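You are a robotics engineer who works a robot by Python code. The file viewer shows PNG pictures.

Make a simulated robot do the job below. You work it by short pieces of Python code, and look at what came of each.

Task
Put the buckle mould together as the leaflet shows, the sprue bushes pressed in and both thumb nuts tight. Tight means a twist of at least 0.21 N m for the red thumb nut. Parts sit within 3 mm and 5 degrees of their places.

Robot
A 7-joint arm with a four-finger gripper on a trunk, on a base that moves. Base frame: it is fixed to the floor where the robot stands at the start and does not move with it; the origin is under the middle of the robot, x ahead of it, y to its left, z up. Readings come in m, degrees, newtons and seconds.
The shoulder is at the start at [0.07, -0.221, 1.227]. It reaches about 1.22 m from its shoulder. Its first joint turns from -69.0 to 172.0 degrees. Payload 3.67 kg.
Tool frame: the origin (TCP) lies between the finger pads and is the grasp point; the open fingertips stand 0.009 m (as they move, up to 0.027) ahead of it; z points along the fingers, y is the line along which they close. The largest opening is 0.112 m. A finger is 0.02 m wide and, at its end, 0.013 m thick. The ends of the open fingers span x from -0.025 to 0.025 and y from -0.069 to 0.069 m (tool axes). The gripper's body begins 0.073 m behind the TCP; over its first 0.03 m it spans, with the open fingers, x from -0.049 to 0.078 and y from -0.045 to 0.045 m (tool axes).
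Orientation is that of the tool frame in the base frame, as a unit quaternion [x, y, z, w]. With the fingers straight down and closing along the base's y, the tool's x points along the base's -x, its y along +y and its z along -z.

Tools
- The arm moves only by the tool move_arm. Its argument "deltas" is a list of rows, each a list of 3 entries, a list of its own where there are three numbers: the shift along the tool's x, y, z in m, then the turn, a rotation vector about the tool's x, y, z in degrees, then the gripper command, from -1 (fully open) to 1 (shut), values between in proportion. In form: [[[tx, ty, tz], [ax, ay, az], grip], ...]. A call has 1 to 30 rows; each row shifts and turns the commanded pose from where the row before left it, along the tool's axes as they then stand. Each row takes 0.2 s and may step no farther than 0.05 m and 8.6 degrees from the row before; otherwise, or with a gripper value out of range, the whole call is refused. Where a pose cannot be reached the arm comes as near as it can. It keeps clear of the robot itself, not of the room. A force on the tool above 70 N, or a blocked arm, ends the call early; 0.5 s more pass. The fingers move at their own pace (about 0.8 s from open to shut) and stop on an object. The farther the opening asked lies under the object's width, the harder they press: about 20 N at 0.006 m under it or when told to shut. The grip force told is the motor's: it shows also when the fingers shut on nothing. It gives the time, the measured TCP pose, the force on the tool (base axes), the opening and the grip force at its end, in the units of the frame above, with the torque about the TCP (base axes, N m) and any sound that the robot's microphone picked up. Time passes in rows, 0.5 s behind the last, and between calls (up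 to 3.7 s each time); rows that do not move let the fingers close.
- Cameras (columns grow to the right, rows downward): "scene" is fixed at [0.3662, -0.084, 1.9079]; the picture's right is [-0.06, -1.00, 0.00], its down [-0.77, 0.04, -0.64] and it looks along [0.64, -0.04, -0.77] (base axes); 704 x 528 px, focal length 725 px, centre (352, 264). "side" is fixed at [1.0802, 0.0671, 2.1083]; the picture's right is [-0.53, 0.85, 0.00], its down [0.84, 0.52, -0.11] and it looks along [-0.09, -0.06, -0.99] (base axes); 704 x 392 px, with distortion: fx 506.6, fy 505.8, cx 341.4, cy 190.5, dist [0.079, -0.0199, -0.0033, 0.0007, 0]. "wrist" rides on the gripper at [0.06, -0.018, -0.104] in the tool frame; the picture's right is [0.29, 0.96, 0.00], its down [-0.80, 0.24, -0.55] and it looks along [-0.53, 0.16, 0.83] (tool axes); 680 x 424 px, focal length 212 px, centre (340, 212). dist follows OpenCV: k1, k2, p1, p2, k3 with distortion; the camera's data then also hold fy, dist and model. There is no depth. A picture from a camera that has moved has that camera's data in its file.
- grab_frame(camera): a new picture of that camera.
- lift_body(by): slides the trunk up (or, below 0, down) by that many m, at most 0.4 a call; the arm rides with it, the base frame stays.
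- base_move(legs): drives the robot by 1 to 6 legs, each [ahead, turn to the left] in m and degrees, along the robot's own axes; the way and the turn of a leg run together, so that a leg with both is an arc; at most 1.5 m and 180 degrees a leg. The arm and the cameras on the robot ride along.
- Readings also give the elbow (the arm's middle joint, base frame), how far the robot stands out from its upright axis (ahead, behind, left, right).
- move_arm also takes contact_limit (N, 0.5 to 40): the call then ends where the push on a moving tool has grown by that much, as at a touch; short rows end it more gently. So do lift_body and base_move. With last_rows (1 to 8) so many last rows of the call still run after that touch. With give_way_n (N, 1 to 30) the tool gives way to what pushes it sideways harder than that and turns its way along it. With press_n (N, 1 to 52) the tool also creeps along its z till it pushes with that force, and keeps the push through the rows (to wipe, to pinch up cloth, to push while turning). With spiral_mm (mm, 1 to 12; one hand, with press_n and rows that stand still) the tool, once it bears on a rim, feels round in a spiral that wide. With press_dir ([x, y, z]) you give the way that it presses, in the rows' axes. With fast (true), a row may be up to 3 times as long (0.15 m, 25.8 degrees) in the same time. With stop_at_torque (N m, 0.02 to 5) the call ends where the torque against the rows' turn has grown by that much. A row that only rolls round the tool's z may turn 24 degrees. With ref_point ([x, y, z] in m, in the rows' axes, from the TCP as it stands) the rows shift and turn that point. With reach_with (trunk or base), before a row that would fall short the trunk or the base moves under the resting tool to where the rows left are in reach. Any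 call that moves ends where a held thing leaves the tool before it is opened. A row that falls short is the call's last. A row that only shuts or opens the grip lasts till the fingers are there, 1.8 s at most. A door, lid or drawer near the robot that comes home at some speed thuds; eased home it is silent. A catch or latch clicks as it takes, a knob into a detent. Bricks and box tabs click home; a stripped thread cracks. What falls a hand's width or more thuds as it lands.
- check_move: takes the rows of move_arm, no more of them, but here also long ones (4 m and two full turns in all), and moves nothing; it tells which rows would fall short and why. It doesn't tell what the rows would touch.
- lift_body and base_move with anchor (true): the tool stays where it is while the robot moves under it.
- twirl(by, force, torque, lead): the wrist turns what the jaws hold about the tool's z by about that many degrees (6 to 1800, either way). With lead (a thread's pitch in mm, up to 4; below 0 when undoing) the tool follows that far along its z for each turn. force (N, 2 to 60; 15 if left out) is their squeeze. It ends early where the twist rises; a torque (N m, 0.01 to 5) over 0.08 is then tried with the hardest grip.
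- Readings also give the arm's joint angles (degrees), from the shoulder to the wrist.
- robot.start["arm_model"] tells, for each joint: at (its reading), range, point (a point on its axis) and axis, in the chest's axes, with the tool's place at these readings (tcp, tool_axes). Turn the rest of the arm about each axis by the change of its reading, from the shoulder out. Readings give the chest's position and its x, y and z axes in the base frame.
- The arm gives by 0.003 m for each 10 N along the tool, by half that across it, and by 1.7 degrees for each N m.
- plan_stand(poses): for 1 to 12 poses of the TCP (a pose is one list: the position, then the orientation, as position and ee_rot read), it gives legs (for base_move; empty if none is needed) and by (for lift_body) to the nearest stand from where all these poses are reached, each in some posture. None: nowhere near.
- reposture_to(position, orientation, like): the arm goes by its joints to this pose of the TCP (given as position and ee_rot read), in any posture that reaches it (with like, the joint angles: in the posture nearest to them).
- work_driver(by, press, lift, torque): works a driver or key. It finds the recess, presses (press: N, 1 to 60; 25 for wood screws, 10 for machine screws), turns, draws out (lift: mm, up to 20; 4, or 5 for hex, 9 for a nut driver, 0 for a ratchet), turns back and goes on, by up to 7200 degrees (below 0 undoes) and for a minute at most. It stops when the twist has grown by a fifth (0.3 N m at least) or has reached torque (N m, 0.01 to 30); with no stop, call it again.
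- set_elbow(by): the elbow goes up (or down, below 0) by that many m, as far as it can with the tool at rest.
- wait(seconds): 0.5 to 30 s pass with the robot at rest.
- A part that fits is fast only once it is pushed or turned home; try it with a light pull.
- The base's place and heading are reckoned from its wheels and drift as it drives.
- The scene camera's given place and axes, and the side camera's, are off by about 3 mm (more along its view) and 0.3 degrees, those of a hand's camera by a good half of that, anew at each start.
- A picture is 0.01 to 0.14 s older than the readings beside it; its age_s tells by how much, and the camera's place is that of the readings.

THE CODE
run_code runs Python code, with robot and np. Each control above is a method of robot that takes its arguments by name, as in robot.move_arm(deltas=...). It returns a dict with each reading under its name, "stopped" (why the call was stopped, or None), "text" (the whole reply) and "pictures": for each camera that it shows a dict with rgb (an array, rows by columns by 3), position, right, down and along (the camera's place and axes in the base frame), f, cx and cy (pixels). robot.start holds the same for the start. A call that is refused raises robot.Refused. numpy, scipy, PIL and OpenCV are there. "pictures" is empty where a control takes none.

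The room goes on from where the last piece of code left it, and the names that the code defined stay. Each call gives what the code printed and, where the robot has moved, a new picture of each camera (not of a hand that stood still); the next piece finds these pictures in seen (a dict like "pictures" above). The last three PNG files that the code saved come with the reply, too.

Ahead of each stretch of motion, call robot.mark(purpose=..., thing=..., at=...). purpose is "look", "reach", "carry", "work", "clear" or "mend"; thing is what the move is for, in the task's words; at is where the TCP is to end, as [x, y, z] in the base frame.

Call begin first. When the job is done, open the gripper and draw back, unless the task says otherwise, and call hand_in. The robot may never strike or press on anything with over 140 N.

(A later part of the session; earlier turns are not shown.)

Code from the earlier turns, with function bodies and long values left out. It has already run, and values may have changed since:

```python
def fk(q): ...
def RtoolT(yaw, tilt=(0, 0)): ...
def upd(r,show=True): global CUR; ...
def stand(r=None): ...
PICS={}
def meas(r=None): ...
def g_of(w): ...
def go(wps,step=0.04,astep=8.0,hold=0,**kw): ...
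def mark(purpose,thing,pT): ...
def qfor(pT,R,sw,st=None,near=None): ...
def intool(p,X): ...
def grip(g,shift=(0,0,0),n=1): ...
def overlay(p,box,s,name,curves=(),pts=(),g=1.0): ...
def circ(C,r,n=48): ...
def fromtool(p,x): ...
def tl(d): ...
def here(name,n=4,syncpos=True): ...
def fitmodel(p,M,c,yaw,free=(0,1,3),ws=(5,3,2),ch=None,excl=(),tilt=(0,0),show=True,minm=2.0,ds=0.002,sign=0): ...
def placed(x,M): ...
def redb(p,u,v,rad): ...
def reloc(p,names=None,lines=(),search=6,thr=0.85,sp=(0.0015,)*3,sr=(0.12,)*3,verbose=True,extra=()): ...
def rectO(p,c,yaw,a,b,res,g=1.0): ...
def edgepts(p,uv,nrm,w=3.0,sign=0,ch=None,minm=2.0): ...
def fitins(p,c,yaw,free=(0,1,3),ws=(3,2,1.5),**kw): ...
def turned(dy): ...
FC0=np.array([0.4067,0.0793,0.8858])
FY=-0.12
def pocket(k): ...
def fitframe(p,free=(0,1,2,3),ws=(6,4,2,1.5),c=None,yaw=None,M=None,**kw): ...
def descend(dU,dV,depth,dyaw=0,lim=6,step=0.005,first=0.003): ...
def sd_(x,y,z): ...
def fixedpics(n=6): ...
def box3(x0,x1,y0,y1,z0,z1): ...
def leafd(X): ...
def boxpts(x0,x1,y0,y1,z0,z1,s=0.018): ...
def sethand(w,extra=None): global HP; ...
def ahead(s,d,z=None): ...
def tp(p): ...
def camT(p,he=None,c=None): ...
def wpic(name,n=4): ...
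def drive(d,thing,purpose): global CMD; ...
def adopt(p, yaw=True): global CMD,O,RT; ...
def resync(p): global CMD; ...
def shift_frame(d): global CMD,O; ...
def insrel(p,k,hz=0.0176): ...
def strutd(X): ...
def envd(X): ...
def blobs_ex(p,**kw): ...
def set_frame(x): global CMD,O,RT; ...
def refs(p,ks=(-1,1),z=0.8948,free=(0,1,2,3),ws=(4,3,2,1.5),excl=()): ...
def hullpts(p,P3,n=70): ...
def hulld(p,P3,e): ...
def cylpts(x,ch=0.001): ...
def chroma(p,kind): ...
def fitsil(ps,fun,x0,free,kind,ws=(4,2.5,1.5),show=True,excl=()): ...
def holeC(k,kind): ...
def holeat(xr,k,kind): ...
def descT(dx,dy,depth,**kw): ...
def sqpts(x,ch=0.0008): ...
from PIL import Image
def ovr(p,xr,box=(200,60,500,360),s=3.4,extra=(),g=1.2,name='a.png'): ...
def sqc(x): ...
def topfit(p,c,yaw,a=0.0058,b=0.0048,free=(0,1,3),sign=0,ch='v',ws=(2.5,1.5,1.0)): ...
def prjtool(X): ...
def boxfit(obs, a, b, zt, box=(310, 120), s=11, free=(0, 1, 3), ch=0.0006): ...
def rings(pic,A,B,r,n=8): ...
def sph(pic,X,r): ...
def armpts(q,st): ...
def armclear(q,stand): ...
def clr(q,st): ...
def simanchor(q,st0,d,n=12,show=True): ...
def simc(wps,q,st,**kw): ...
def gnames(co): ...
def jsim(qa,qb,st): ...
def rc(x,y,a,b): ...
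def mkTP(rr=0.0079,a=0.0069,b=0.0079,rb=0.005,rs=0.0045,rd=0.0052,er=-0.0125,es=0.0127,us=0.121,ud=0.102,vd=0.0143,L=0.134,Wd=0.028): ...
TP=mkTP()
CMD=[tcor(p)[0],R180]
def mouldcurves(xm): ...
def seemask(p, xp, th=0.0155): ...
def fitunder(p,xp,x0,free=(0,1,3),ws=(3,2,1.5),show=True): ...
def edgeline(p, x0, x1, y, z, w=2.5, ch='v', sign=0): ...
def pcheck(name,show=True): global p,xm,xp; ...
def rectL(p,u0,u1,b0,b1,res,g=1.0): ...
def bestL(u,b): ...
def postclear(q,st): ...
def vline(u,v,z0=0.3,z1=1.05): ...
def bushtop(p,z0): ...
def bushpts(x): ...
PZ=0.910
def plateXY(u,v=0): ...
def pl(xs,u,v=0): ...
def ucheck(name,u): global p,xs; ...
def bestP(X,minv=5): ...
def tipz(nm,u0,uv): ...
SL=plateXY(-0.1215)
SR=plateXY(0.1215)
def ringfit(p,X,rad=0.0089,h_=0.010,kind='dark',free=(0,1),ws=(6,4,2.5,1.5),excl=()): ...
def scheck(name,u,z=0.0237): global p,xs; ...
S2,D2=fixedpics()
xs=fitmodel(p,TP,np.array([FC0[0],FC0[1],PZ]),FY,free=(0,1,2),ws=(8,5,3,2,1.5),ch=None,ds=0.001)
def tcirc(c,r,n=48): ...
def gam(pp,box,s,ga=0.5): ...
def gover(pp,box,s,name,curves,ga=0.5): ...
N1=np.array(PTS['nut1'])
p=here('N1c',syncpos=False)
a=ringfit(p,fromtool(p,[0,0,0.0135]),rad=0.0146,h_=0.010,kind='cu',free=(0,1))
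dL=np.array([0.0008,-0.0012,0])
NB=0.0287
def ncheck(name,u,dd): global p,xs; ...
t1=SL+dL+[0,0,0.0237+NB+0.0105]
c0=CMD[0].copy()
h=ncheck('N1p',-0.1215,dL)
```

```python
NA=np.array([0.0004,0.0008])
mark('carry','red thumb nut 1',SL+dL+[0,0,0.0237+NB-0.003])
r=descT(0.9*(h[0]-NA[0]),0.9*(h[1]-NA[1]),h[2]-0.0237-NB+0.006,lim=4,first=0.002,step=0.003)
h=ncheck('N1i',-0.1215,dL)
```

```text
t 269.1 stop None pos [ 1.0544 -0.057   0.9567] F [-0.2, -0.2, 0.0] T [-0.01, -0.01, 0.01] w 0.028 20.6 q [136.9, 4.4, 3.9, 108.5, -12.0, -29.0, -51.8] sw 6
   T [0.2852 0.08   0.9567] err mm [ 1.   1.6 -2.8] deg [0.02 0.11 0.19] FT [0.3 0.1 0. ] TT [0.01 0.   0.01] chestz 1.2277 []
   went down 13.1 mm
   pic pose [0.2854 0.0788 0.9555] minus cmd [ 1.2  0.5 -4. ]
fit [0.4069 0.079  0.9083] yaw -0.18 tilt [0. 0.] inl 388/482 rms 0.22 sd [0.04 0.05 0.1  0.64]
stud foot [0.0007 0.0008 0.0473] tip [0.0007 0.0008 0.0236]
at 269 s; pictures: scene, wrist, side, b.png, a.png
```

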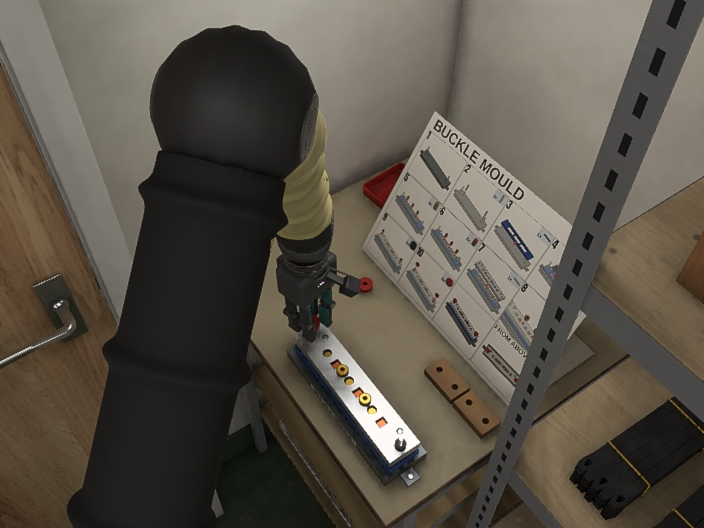

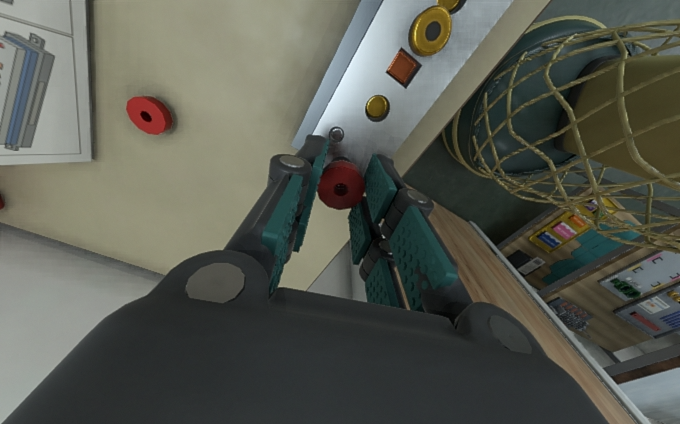

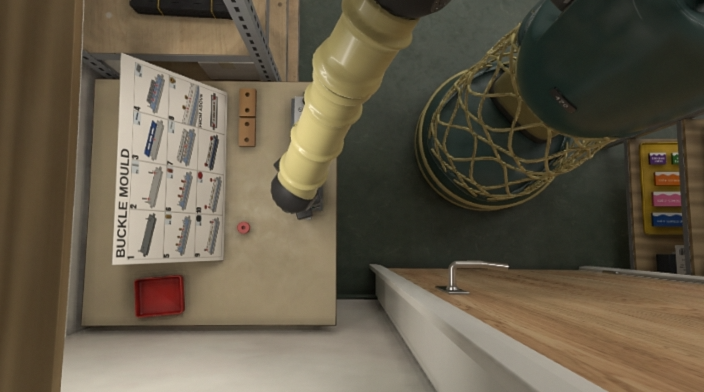

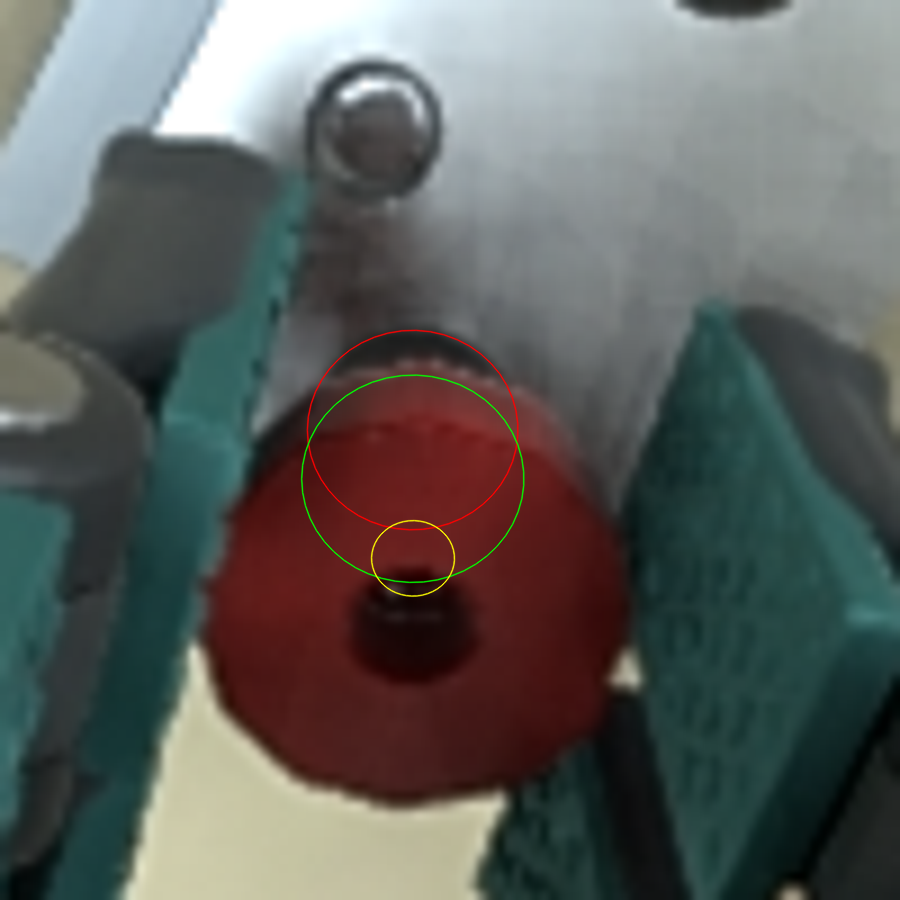

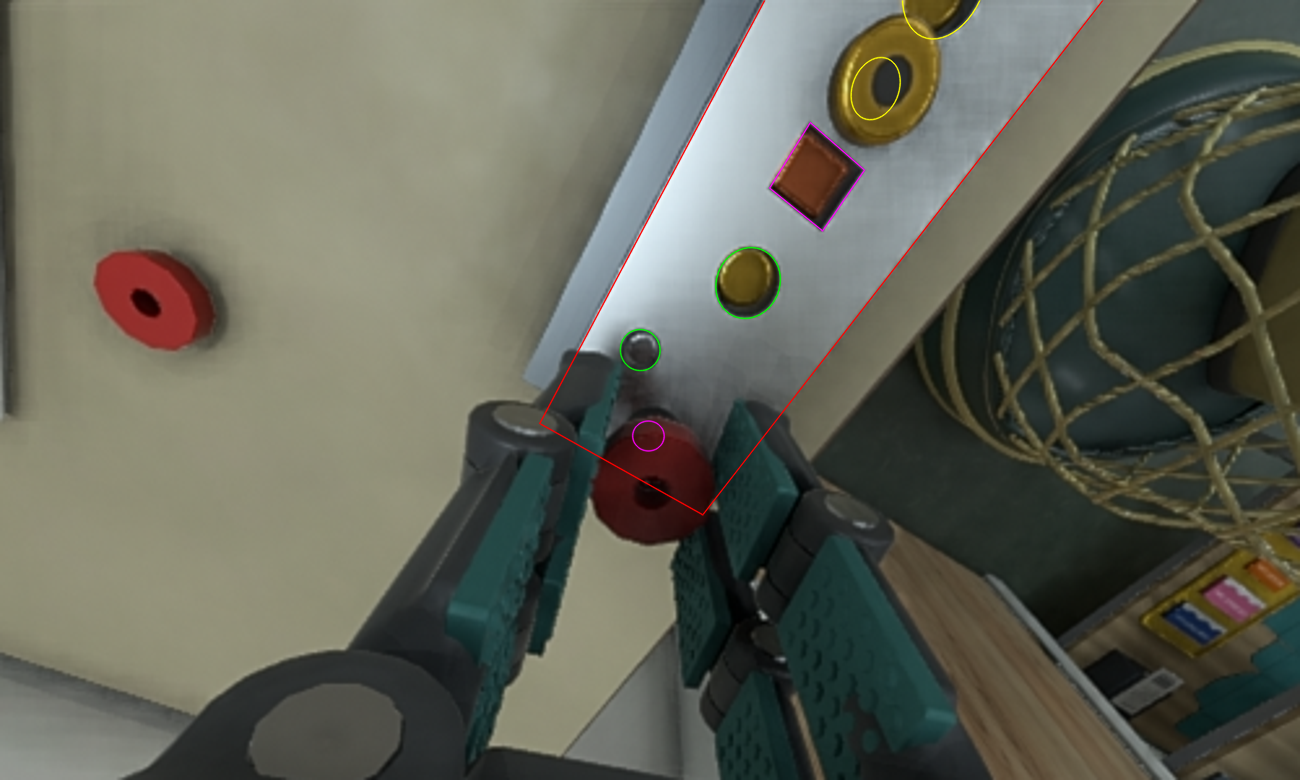

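```python
r=descT(0.0002,0.0,0.010,lim=4,first=0.001,step=0.002)
h=ncheck('N1j',-0.1215,dL); print(r['text'])
```

```text
t 270.5 stop stopped in row 5: the force on the tool changed by as much as was asked; the commanded pose now lies on the row's line, as far along as the tool got pos [ 1.0535 -0.056   0.9533] F [-1.2, 0.1, 1.4] T [-0.03, 0.0, 0.01] w 0.028 20.2 q [136.4, 4.4, 3.9, 108.4, -12.1, -28.6, -51.7] sw 6
   T [0.2855 0.0787 0.9533] err mm [1.1 0.2 3.8] deg [0.02 0.11 0.19] FT [ 1.  -0.7  1.4] TT [ 0.03 -0.02  0.01] chestz 1.2277 []
   went down 3.4 mm
   pic pose [0.2846 0.0809 0.9515] minus cmd [ 0.2  2.5 -4.6]
fit [0.406  0.0809 0.9092] yaw -0.16 tilt [0. 0.] inl 356/463 rms 0.22 sd [0.04 0.05 0.09 0.66]
stud foot [0.0005 0.001  0.0423] tip [0.0005 0.001  0.0186]
time_s: 270.5
position: [1.0535, -0.056, 0.9533]
ee_rot: [-0.406, 0.914, 0.0, 0.001]
force: [-1.2, 0.1, 1.4]
ft_torque: [-0.03, 0.0, 0.01]
gripper_width: 0.028
finger_force: 20.2
joint angles: [136.4, 4.4, 3.9, 108.4, -12.1, -28.6, -51.7]
elbow: [0.794, -0.0294, 1.5782]
joints allow a turn about the tool's z of: [120.0, -160.0]
trunk travel left (down, up): [-0.676, 0.164]
robot x, y, heading: [0.4204, 0.333, -14.6]
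stands out: [0.774, 0.28, 0.3, 0.322]
chest position: [0.4171, 0.3306, 1.2277]
chest axes: [[0.9688, -0.2478, 0.0], [0.2478, 0.9688, 0.0003], [0.0, -0.0003, 1.0]]
stopped in row 5: the force on the tool changed by as much as was asked; the commanded pose now lies on the row's line, as far along as the tool got
at 271 s; pictures: scene, wrist, side, b.png, a.png
```

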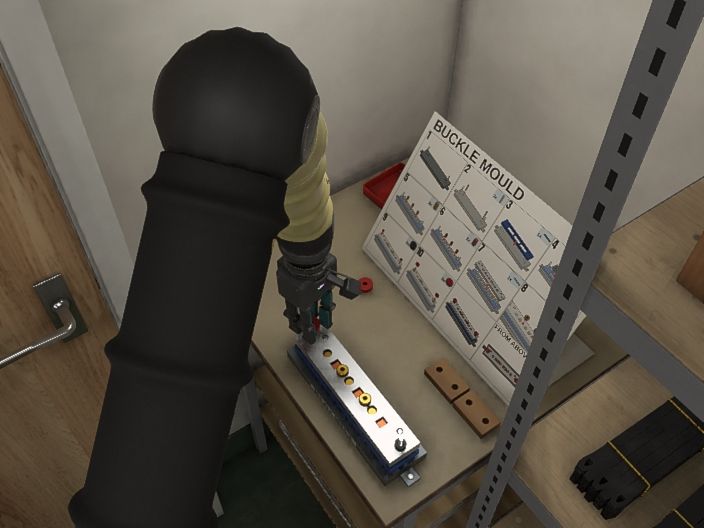

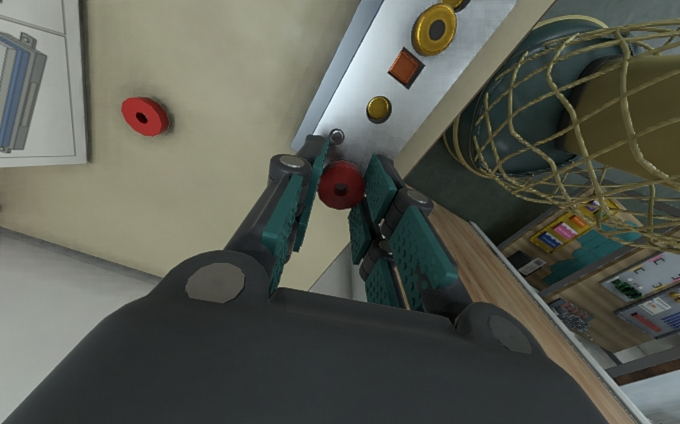

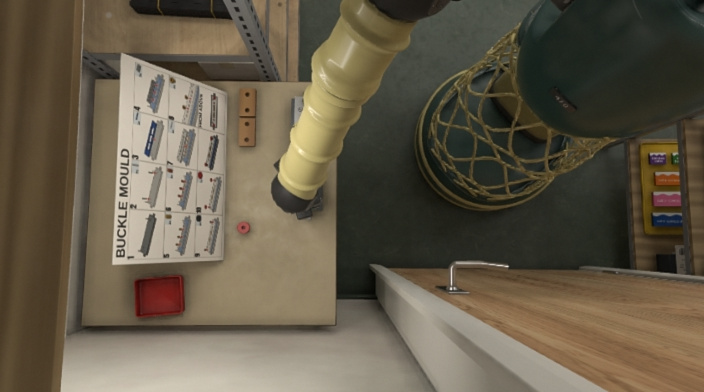

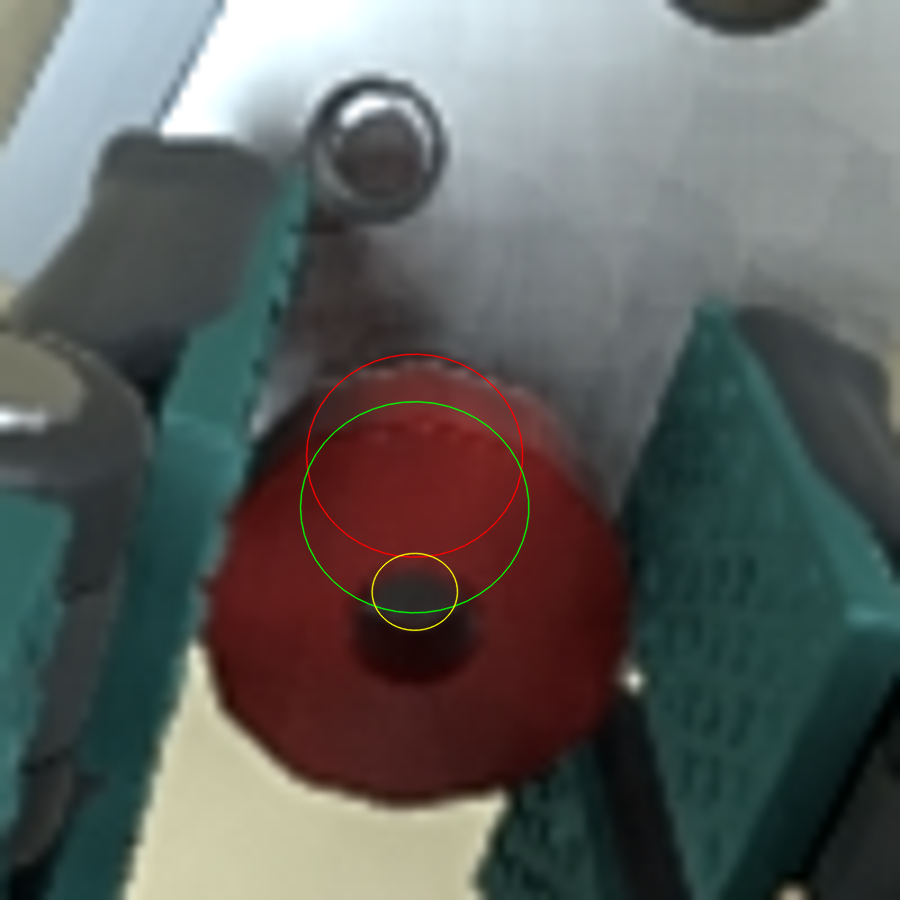

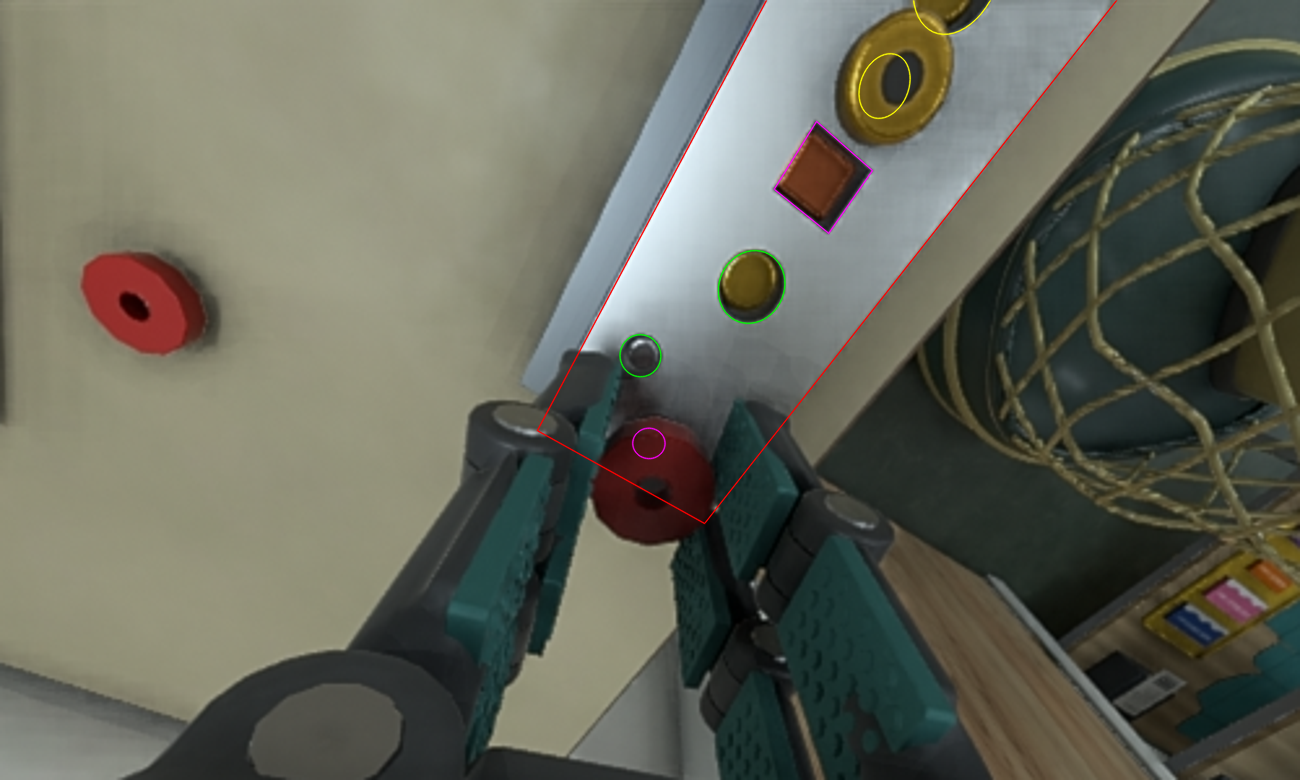

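```python
mark('work','red thumb nut 1',meas()[0]-[0,0,0.0036])
r=upd(robot.twirl(by=1800,force=15,torque=0.30,lead=1.25)); print(r['text'])
m=meas(); print(m[0].round(4), np.degrees(np.arctan2(m[1][1,0],m[1][0,0])))
h=ncheck('N1t',-0.1215,dL)
```

```text
t 336.6 stop None pos [ 1.0533 -0.0569  0.9481] F [0.0, 0.3, 0.2] T [0.02, -0.02, -0.02] w 0.0422 0.0 q [135.8, -7.5, -5.7, 108.6, 19.8, -28.9, 22.5] sw -9
time_s: 336.6
position: [1.0533, -0.0569, 0.9481]
ee_rot: [0.447, 0.894, 0.0, 0.001]
force: [0.0, 0.3, 0.2]
mean force: [-0.01, -0.32, -0.35]
ft_torque: [0.02, -0.02, -0.02]
gripper_width: 0.0422
finger_force: 0.0
joint angles: [135.8, -7.5, -5.7, 108.6, 19.8, -28.9, 22.5]
elbow: [0.822, 0.0675, 1.5731]
trunk travel left (down, up): [-0.676, 0.164]
robot x, y, heading: [0.4204, 0.3329, -14.6]
stands out: [0.776, 0.28, 0.3, 0.3]
chest position: [0.4172, 0.3306, 1.2277]
chest axes: [[0.9688, -0.2478, -0.0002], [0.2478, 0.9688, 0.0002], [0.0001, -0.0003, 1.0]]
fingers rolled: 1180.0
strokes: 8
[0.2861 0.0793 0.9481] -85.83981242995172
   pic pose [0.2871 0.0769 0.9484] minus cmd [ 2.7 -1.5 -7.7]
fit [0.4071 0.0781 0.911 ] yaw 0.03 tilt [0. 0.] inl 626/805 rms 0.22 sd [0.05 0.03 0.06 0.3 ]
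stud foot [0.0001 0.0006 0.0374] tip [0.0001 0.0006 0.0137]
at 337 s; pictures: scene, wrist, side, b.png, a.png
```

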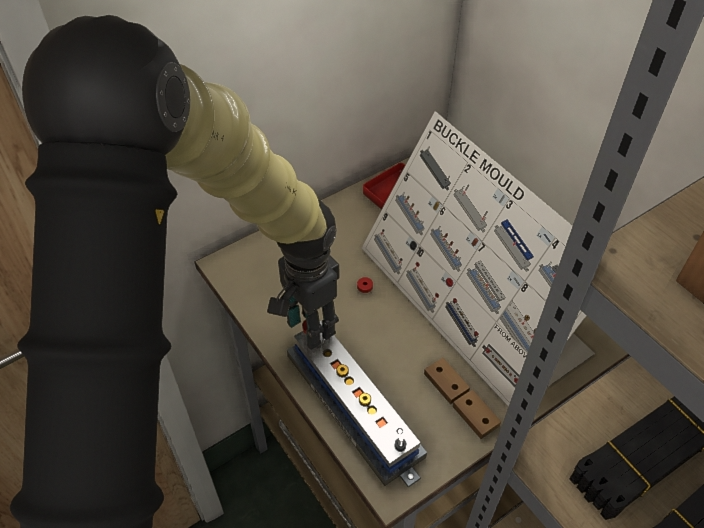

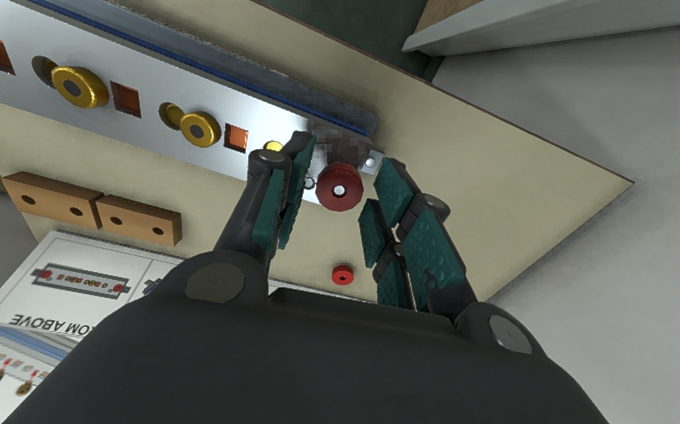

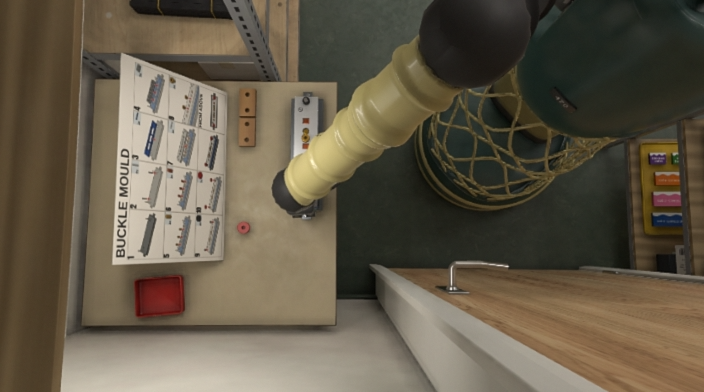

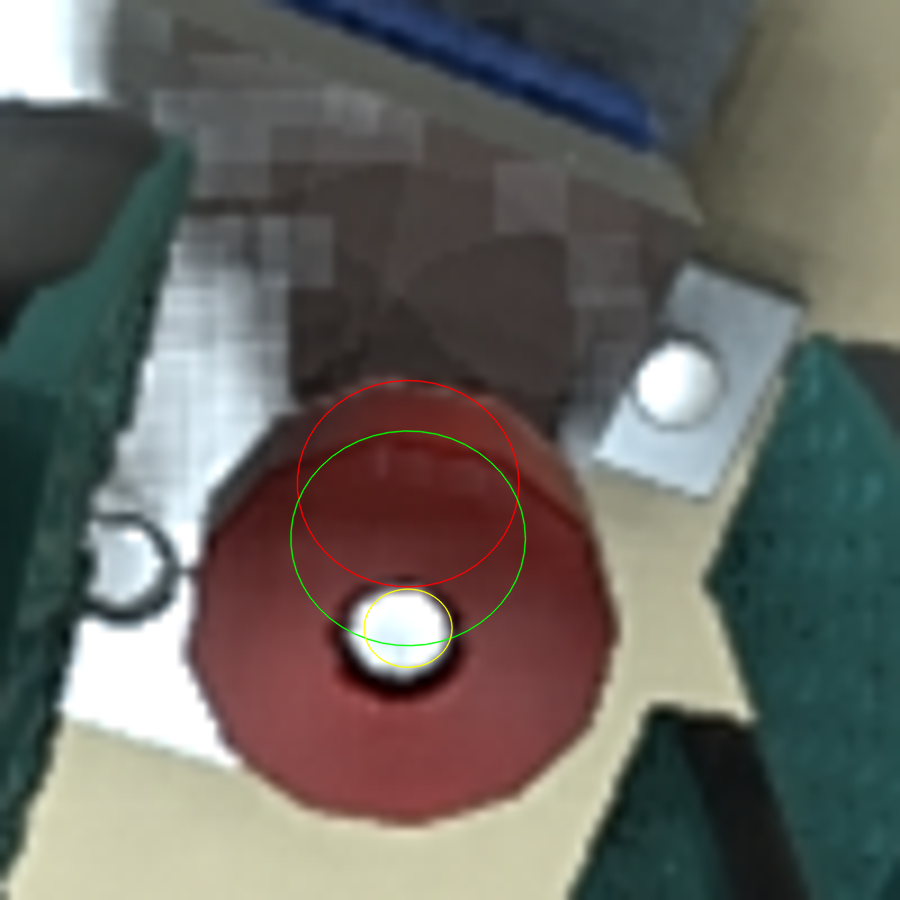

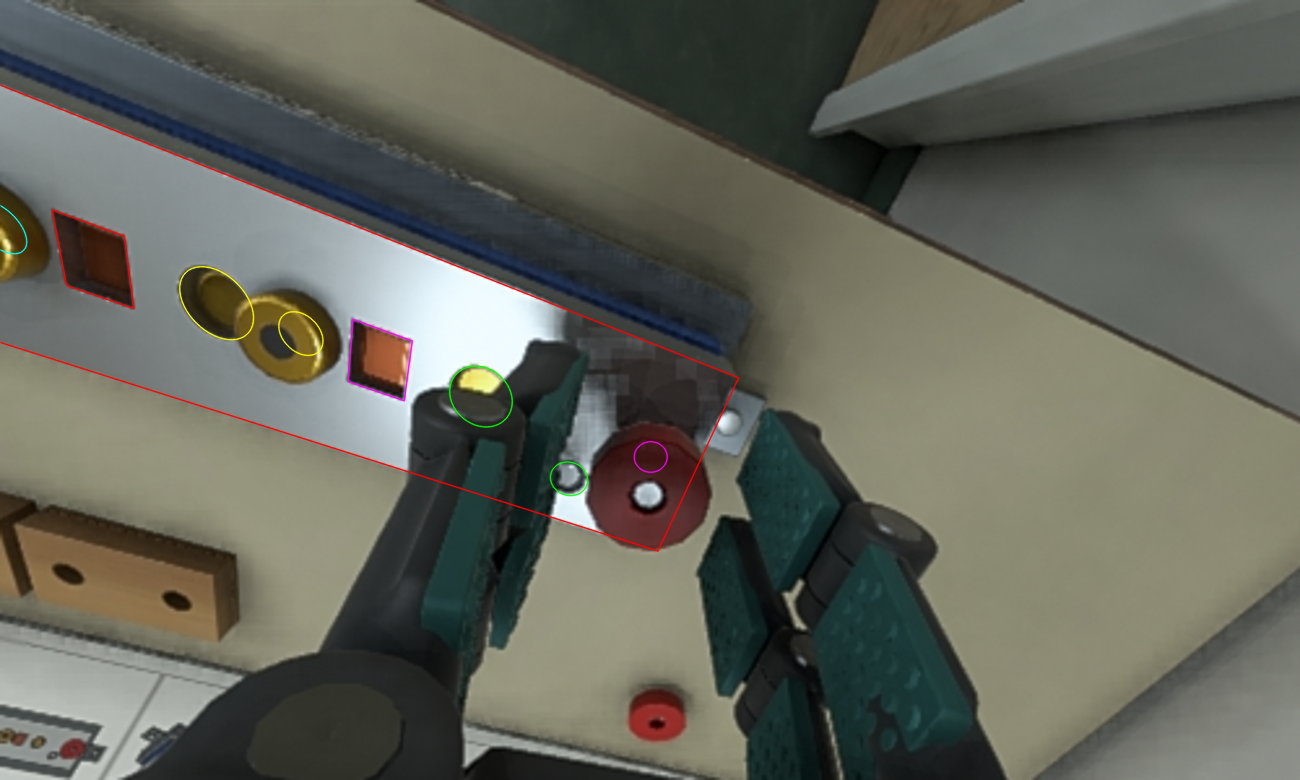

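```python
r=upd(robot.twirl(by=720,force=15,torque=0.30,lead=1.25)); print(r['text'])
m=meas(); print(m[0].round(4), np.degrees(np.arctan2(m[1][1,0],m[1][0,0])))
h=ncheck('N1u',-0.1215,dL)
```

```text
t 384.9 stop the twist at the wrist rose to the torque asked for pos [ 1.0541 -0.0565  0.9452] F [-0.4, 0.4, -0.3] T [-0.01, -0.01, 0.01] w 0.0393 0.0 q [133.4, 17.7, 15.3, 108.3, -42.9, -35.4, -73.8] sw 23
time_s: 384.9
position: [1.0541, -0.0565, 0.9452]
ee_rot: [0.736, -0.677, -0.002, 0.002]
force: [-0.4, 0.4, -0.3]
mean force: [0.1, -0.49, 0.15]
ft_torque: [-0.01, -0.01, 0.01]
gripper_width: 0.0393
finger_force: 0.0
joint angles: [133.4, 17.7, 15.3, 108.3, -42.9, -35.4, -73.8]
elbow: [0.7668, -0.1426, 1.5427]
trunk travel left (down, up): [-0.676, 0.164]
robot x, y, heading: [0.4204, 0.3329, -14.6]
stands out: [0.784, 0.28, 0.3, 0.454]
chest position: [0.4172, 0.3304, 1.2277]
chest axes: [[0.9688, -0.2478, -0.0002], [0.2478, 0.9688, 0.0004], [0.0001, -0.0004, 1.0]]
fingers rolled: 470.0
strokes: 6
stopped: the twist at the wrist rose to the torque asked for
[0.2852 0.0794 0.9452] 62.07230530640116
   pic pose [0.2851 0.0797 0.9458] minus cmd [  0.7   1.3 -10.3]
fit [0.4047 0.0806 0.9138] yaw -0.34 tilt [0. 0.] inl 562/850 rms 0.29 sd [0.06 0.03 0.1  0.35]
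stud foot [-0.0002 -0.0012  0.032 ] tip [-0.0002 -0.0011  0.0083]
at 385 s; pictures: scene, wrist, side, b.png, a.png
```

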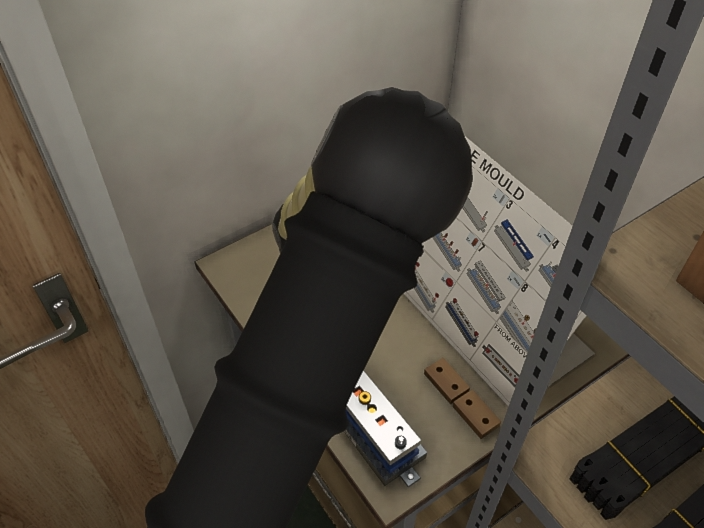

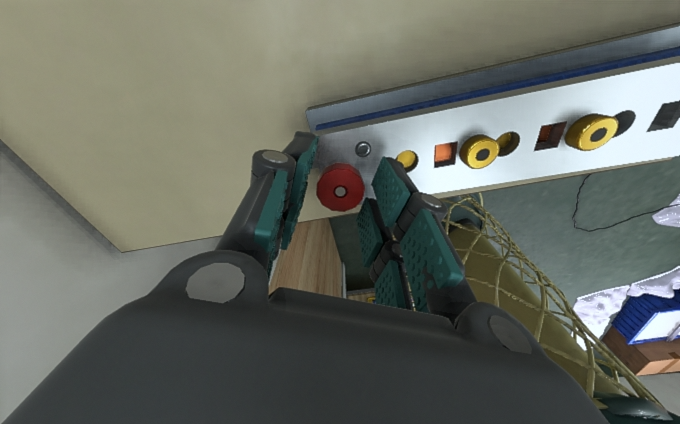

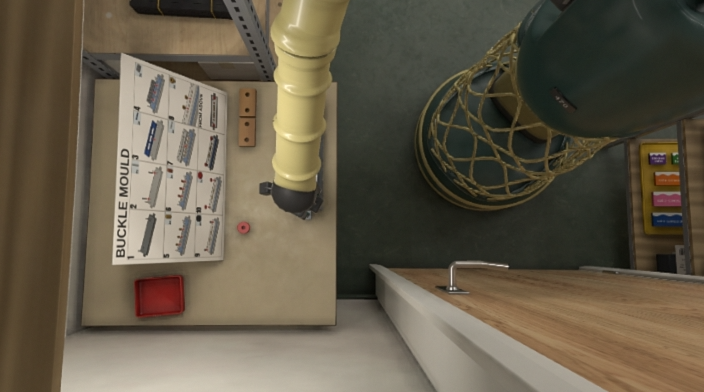

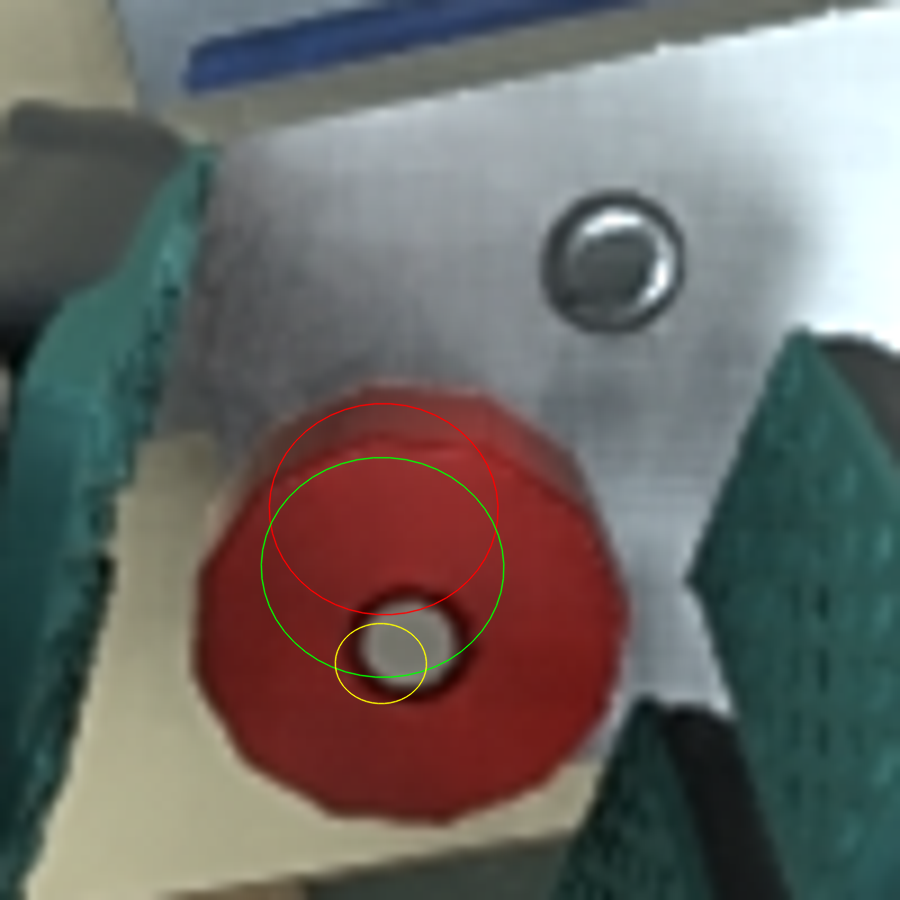

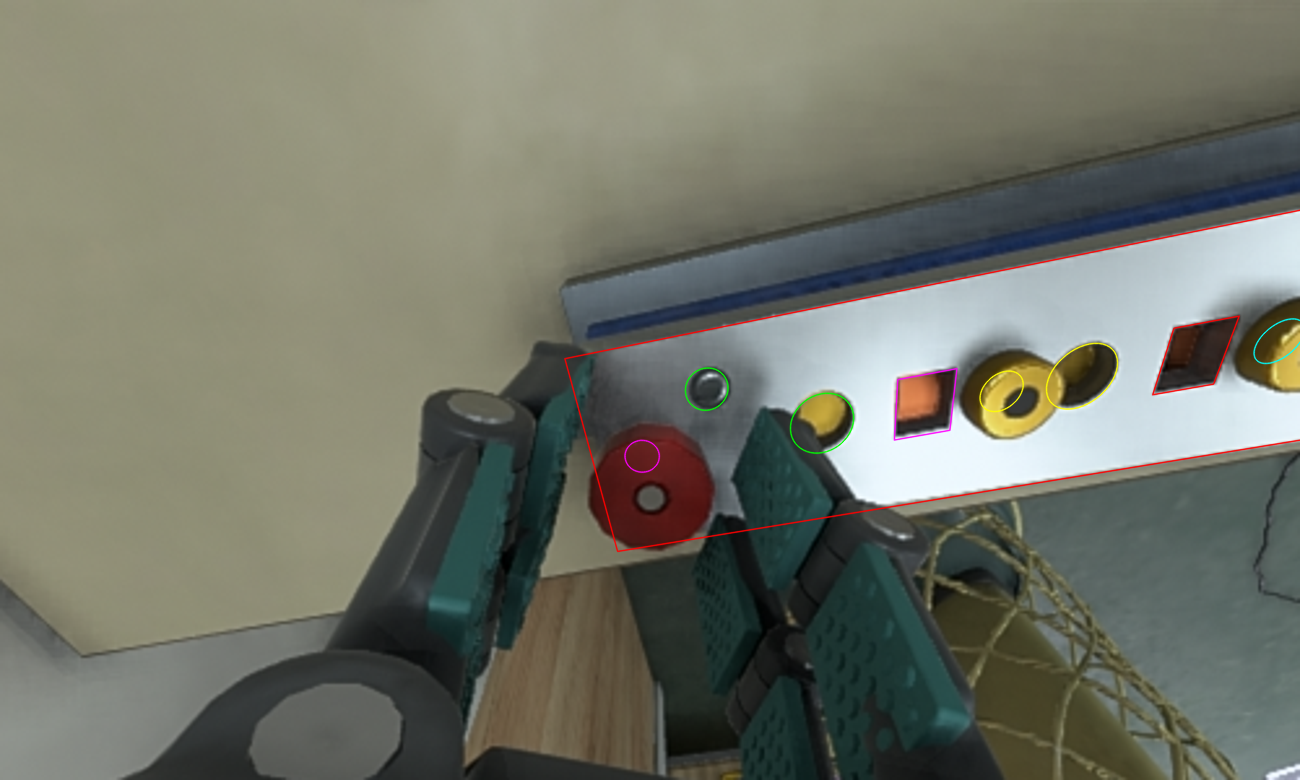

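```python
m=meas(); GRIP=g_of(0.0393); YAWN=np.degrees(np.arctan2(m[1][1,0],m[1][0,0])); CMD=[m[0]+[0,0,0.003],RtoolT(YAWN)]
st=stand(); qn=np.array(CUR['joint angles']); sethand(0.042)
print('now',clr(qn,st)[0],postclear(qn,st))
pR=SR+[0,0,0.04]
for sw in [-45,-35,-25,-15,-10,-5,0,5,10,20]:
    q=qfor(pR,RtoolT(330),sw)
    if q is None: print(sw,None); continue
    print(sw,q.round(0),clr(q,st)[0],postclear(q,st))
xs=fitmodel(p,TP,np.array([FC0[0],FC0[1],PZ]),FY,free=(0,1,3),ws=(4,3,2,1.5),ch=None,ds=0.001); print(intool(p,pl(xs,-0.1215)+dL)); overlay(p,(280,20,680,260),3.2,'a.png',placed(xs,TP),g=1.0)
```

```text
now {'rw': 511, 'rack': 101, 'leaf': 254, 'shelf': 170} (282, 101)
-45 [ 127.  -22.  -42.  127.   77.  -46. -102.] {'rw': 511, 'rack': 71, 'leaf': 257, 'shelf': 326} (63, 71)
-35 [132. -15. -35. 127.  70. -37. -98.] {'rw': 511, 'rack': 71, 'leaf': 257, 'shelf': 298} (63, 71)
-25 [137.  -8. -29. 127.  60. -29. -91.] {'rw': 511, 'rack': 71, 'leaf': 257, 'shelf': 271} (64, 71)
-15 [141.  -0. -23. 127.  44. -22. -78.] {'rw': 511, 'rack': 71, 'leaf': 257, 'shelf': 246} (64, 71)
-10 [142.   4. -21. 127.  33. -19. -67.] {'rw': 511, 'rack': 71, 'leaf': 257, 'shelf': 234} (64, 71)
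-5 [144.   8. -19. 127.  17. -17. -53.] {'rw': 511, 'rack': 71, 'leaf': 257, 'shelf': 223} (64, 71)
0 [145.  12. -16. 127.   0. -16. -37.] {'rw': 511, 'rack': 71, 'leaf': 257, 'shelf': 212} (64, 71)
5 [146.  16. -14. 127. -17. -17. -21.] {'rw': 511, 'rack': 71, 'leaf': 257, 'shelf': 202} (64, 71)
10 [147.  20. -12. 127. -33. -19.  -7.] {'rw': 511, 'rack': 68, 'leaf': 257, 'shelf': 192} (64, 68)
20 [149.  29.  -7. 127. -53. -25.  11.] {'rw': 511, 'rack': 55, 'leaf': 257, 'shelf': 173} (63, 55)
fit [0.406  0.0796 0.91  ] yaw -0.27 tilt [0. 0.] inl 455/796 rms 0.25 sd [0.04 0.02 0.3 ]
[-0.0005  0.0004  0.0358]
at 385 s; pictures: a.png
```

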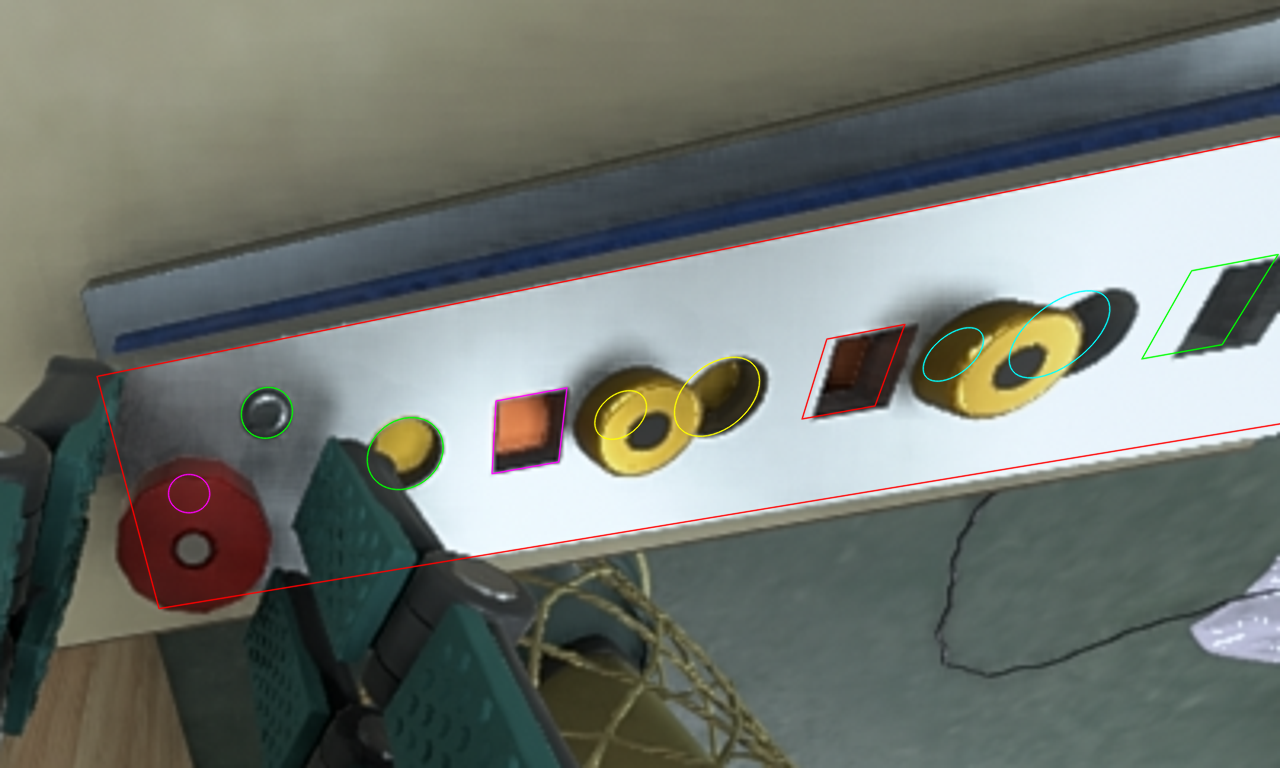

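```python
for k in ['N1t','N1u']:
    x_=fitmodel(PICS[k],TP,np.array([FC0[0],FC0[1],PZ+(0.003 if k=='N1u' else 0)]),FY,free=(0,1,2,3,4,5),ws=(8,6,4,3,2,1.5),ch=None,ds=0.001); print(k,pl(x_,-0.14).round(4),pl(x_,0.14).round(4))
overlay(p,(280,20,680,260),3.2,'a.png',placed(x_,TP),g=1.0)
old=S2
S2n,D2n=fixedpics()
def cr(pp,box,s,g=1.0): 
    im=np.clip(pp.get('rgbf',pp['rgb']).astype(float)*g,0,255).astype(np.uint8); return np.array(Image.fromarray(im).crop(box).resize(((box[2]-box[0])*s,(box[3]-box[1])*s),Image.LANCZOS))
Image.fromarray(np.hstack([cr(old,(340,380,440,495),7,1.3),cr(S2n,(340,380,440,495),7,1.3)])).save('b.png')
```

```text
fit [0.4073 0.0782 0.9108] yaw 0.04 tilt [0.29 0.05] inl 632/801 rms 0.22 sd [0.07 0.04 0.11 0.5  2.38 1.17]
N1t [0.2673 0.0781 0.9109] [0.5473 0.0783 0.9107]
fit [0.4057 0.0802 0.9127] yaw 0.10 tilt [-0.43 -1.68] inl 701/859 rms 0.20 sd [0.05 0.03 0.07 0.37 1.95 0.88]
N1u [0.2658 0.08   0.9086] [0.5456 0.0805 0.9168]
at 385 s; pictures: a.png, b.png
```

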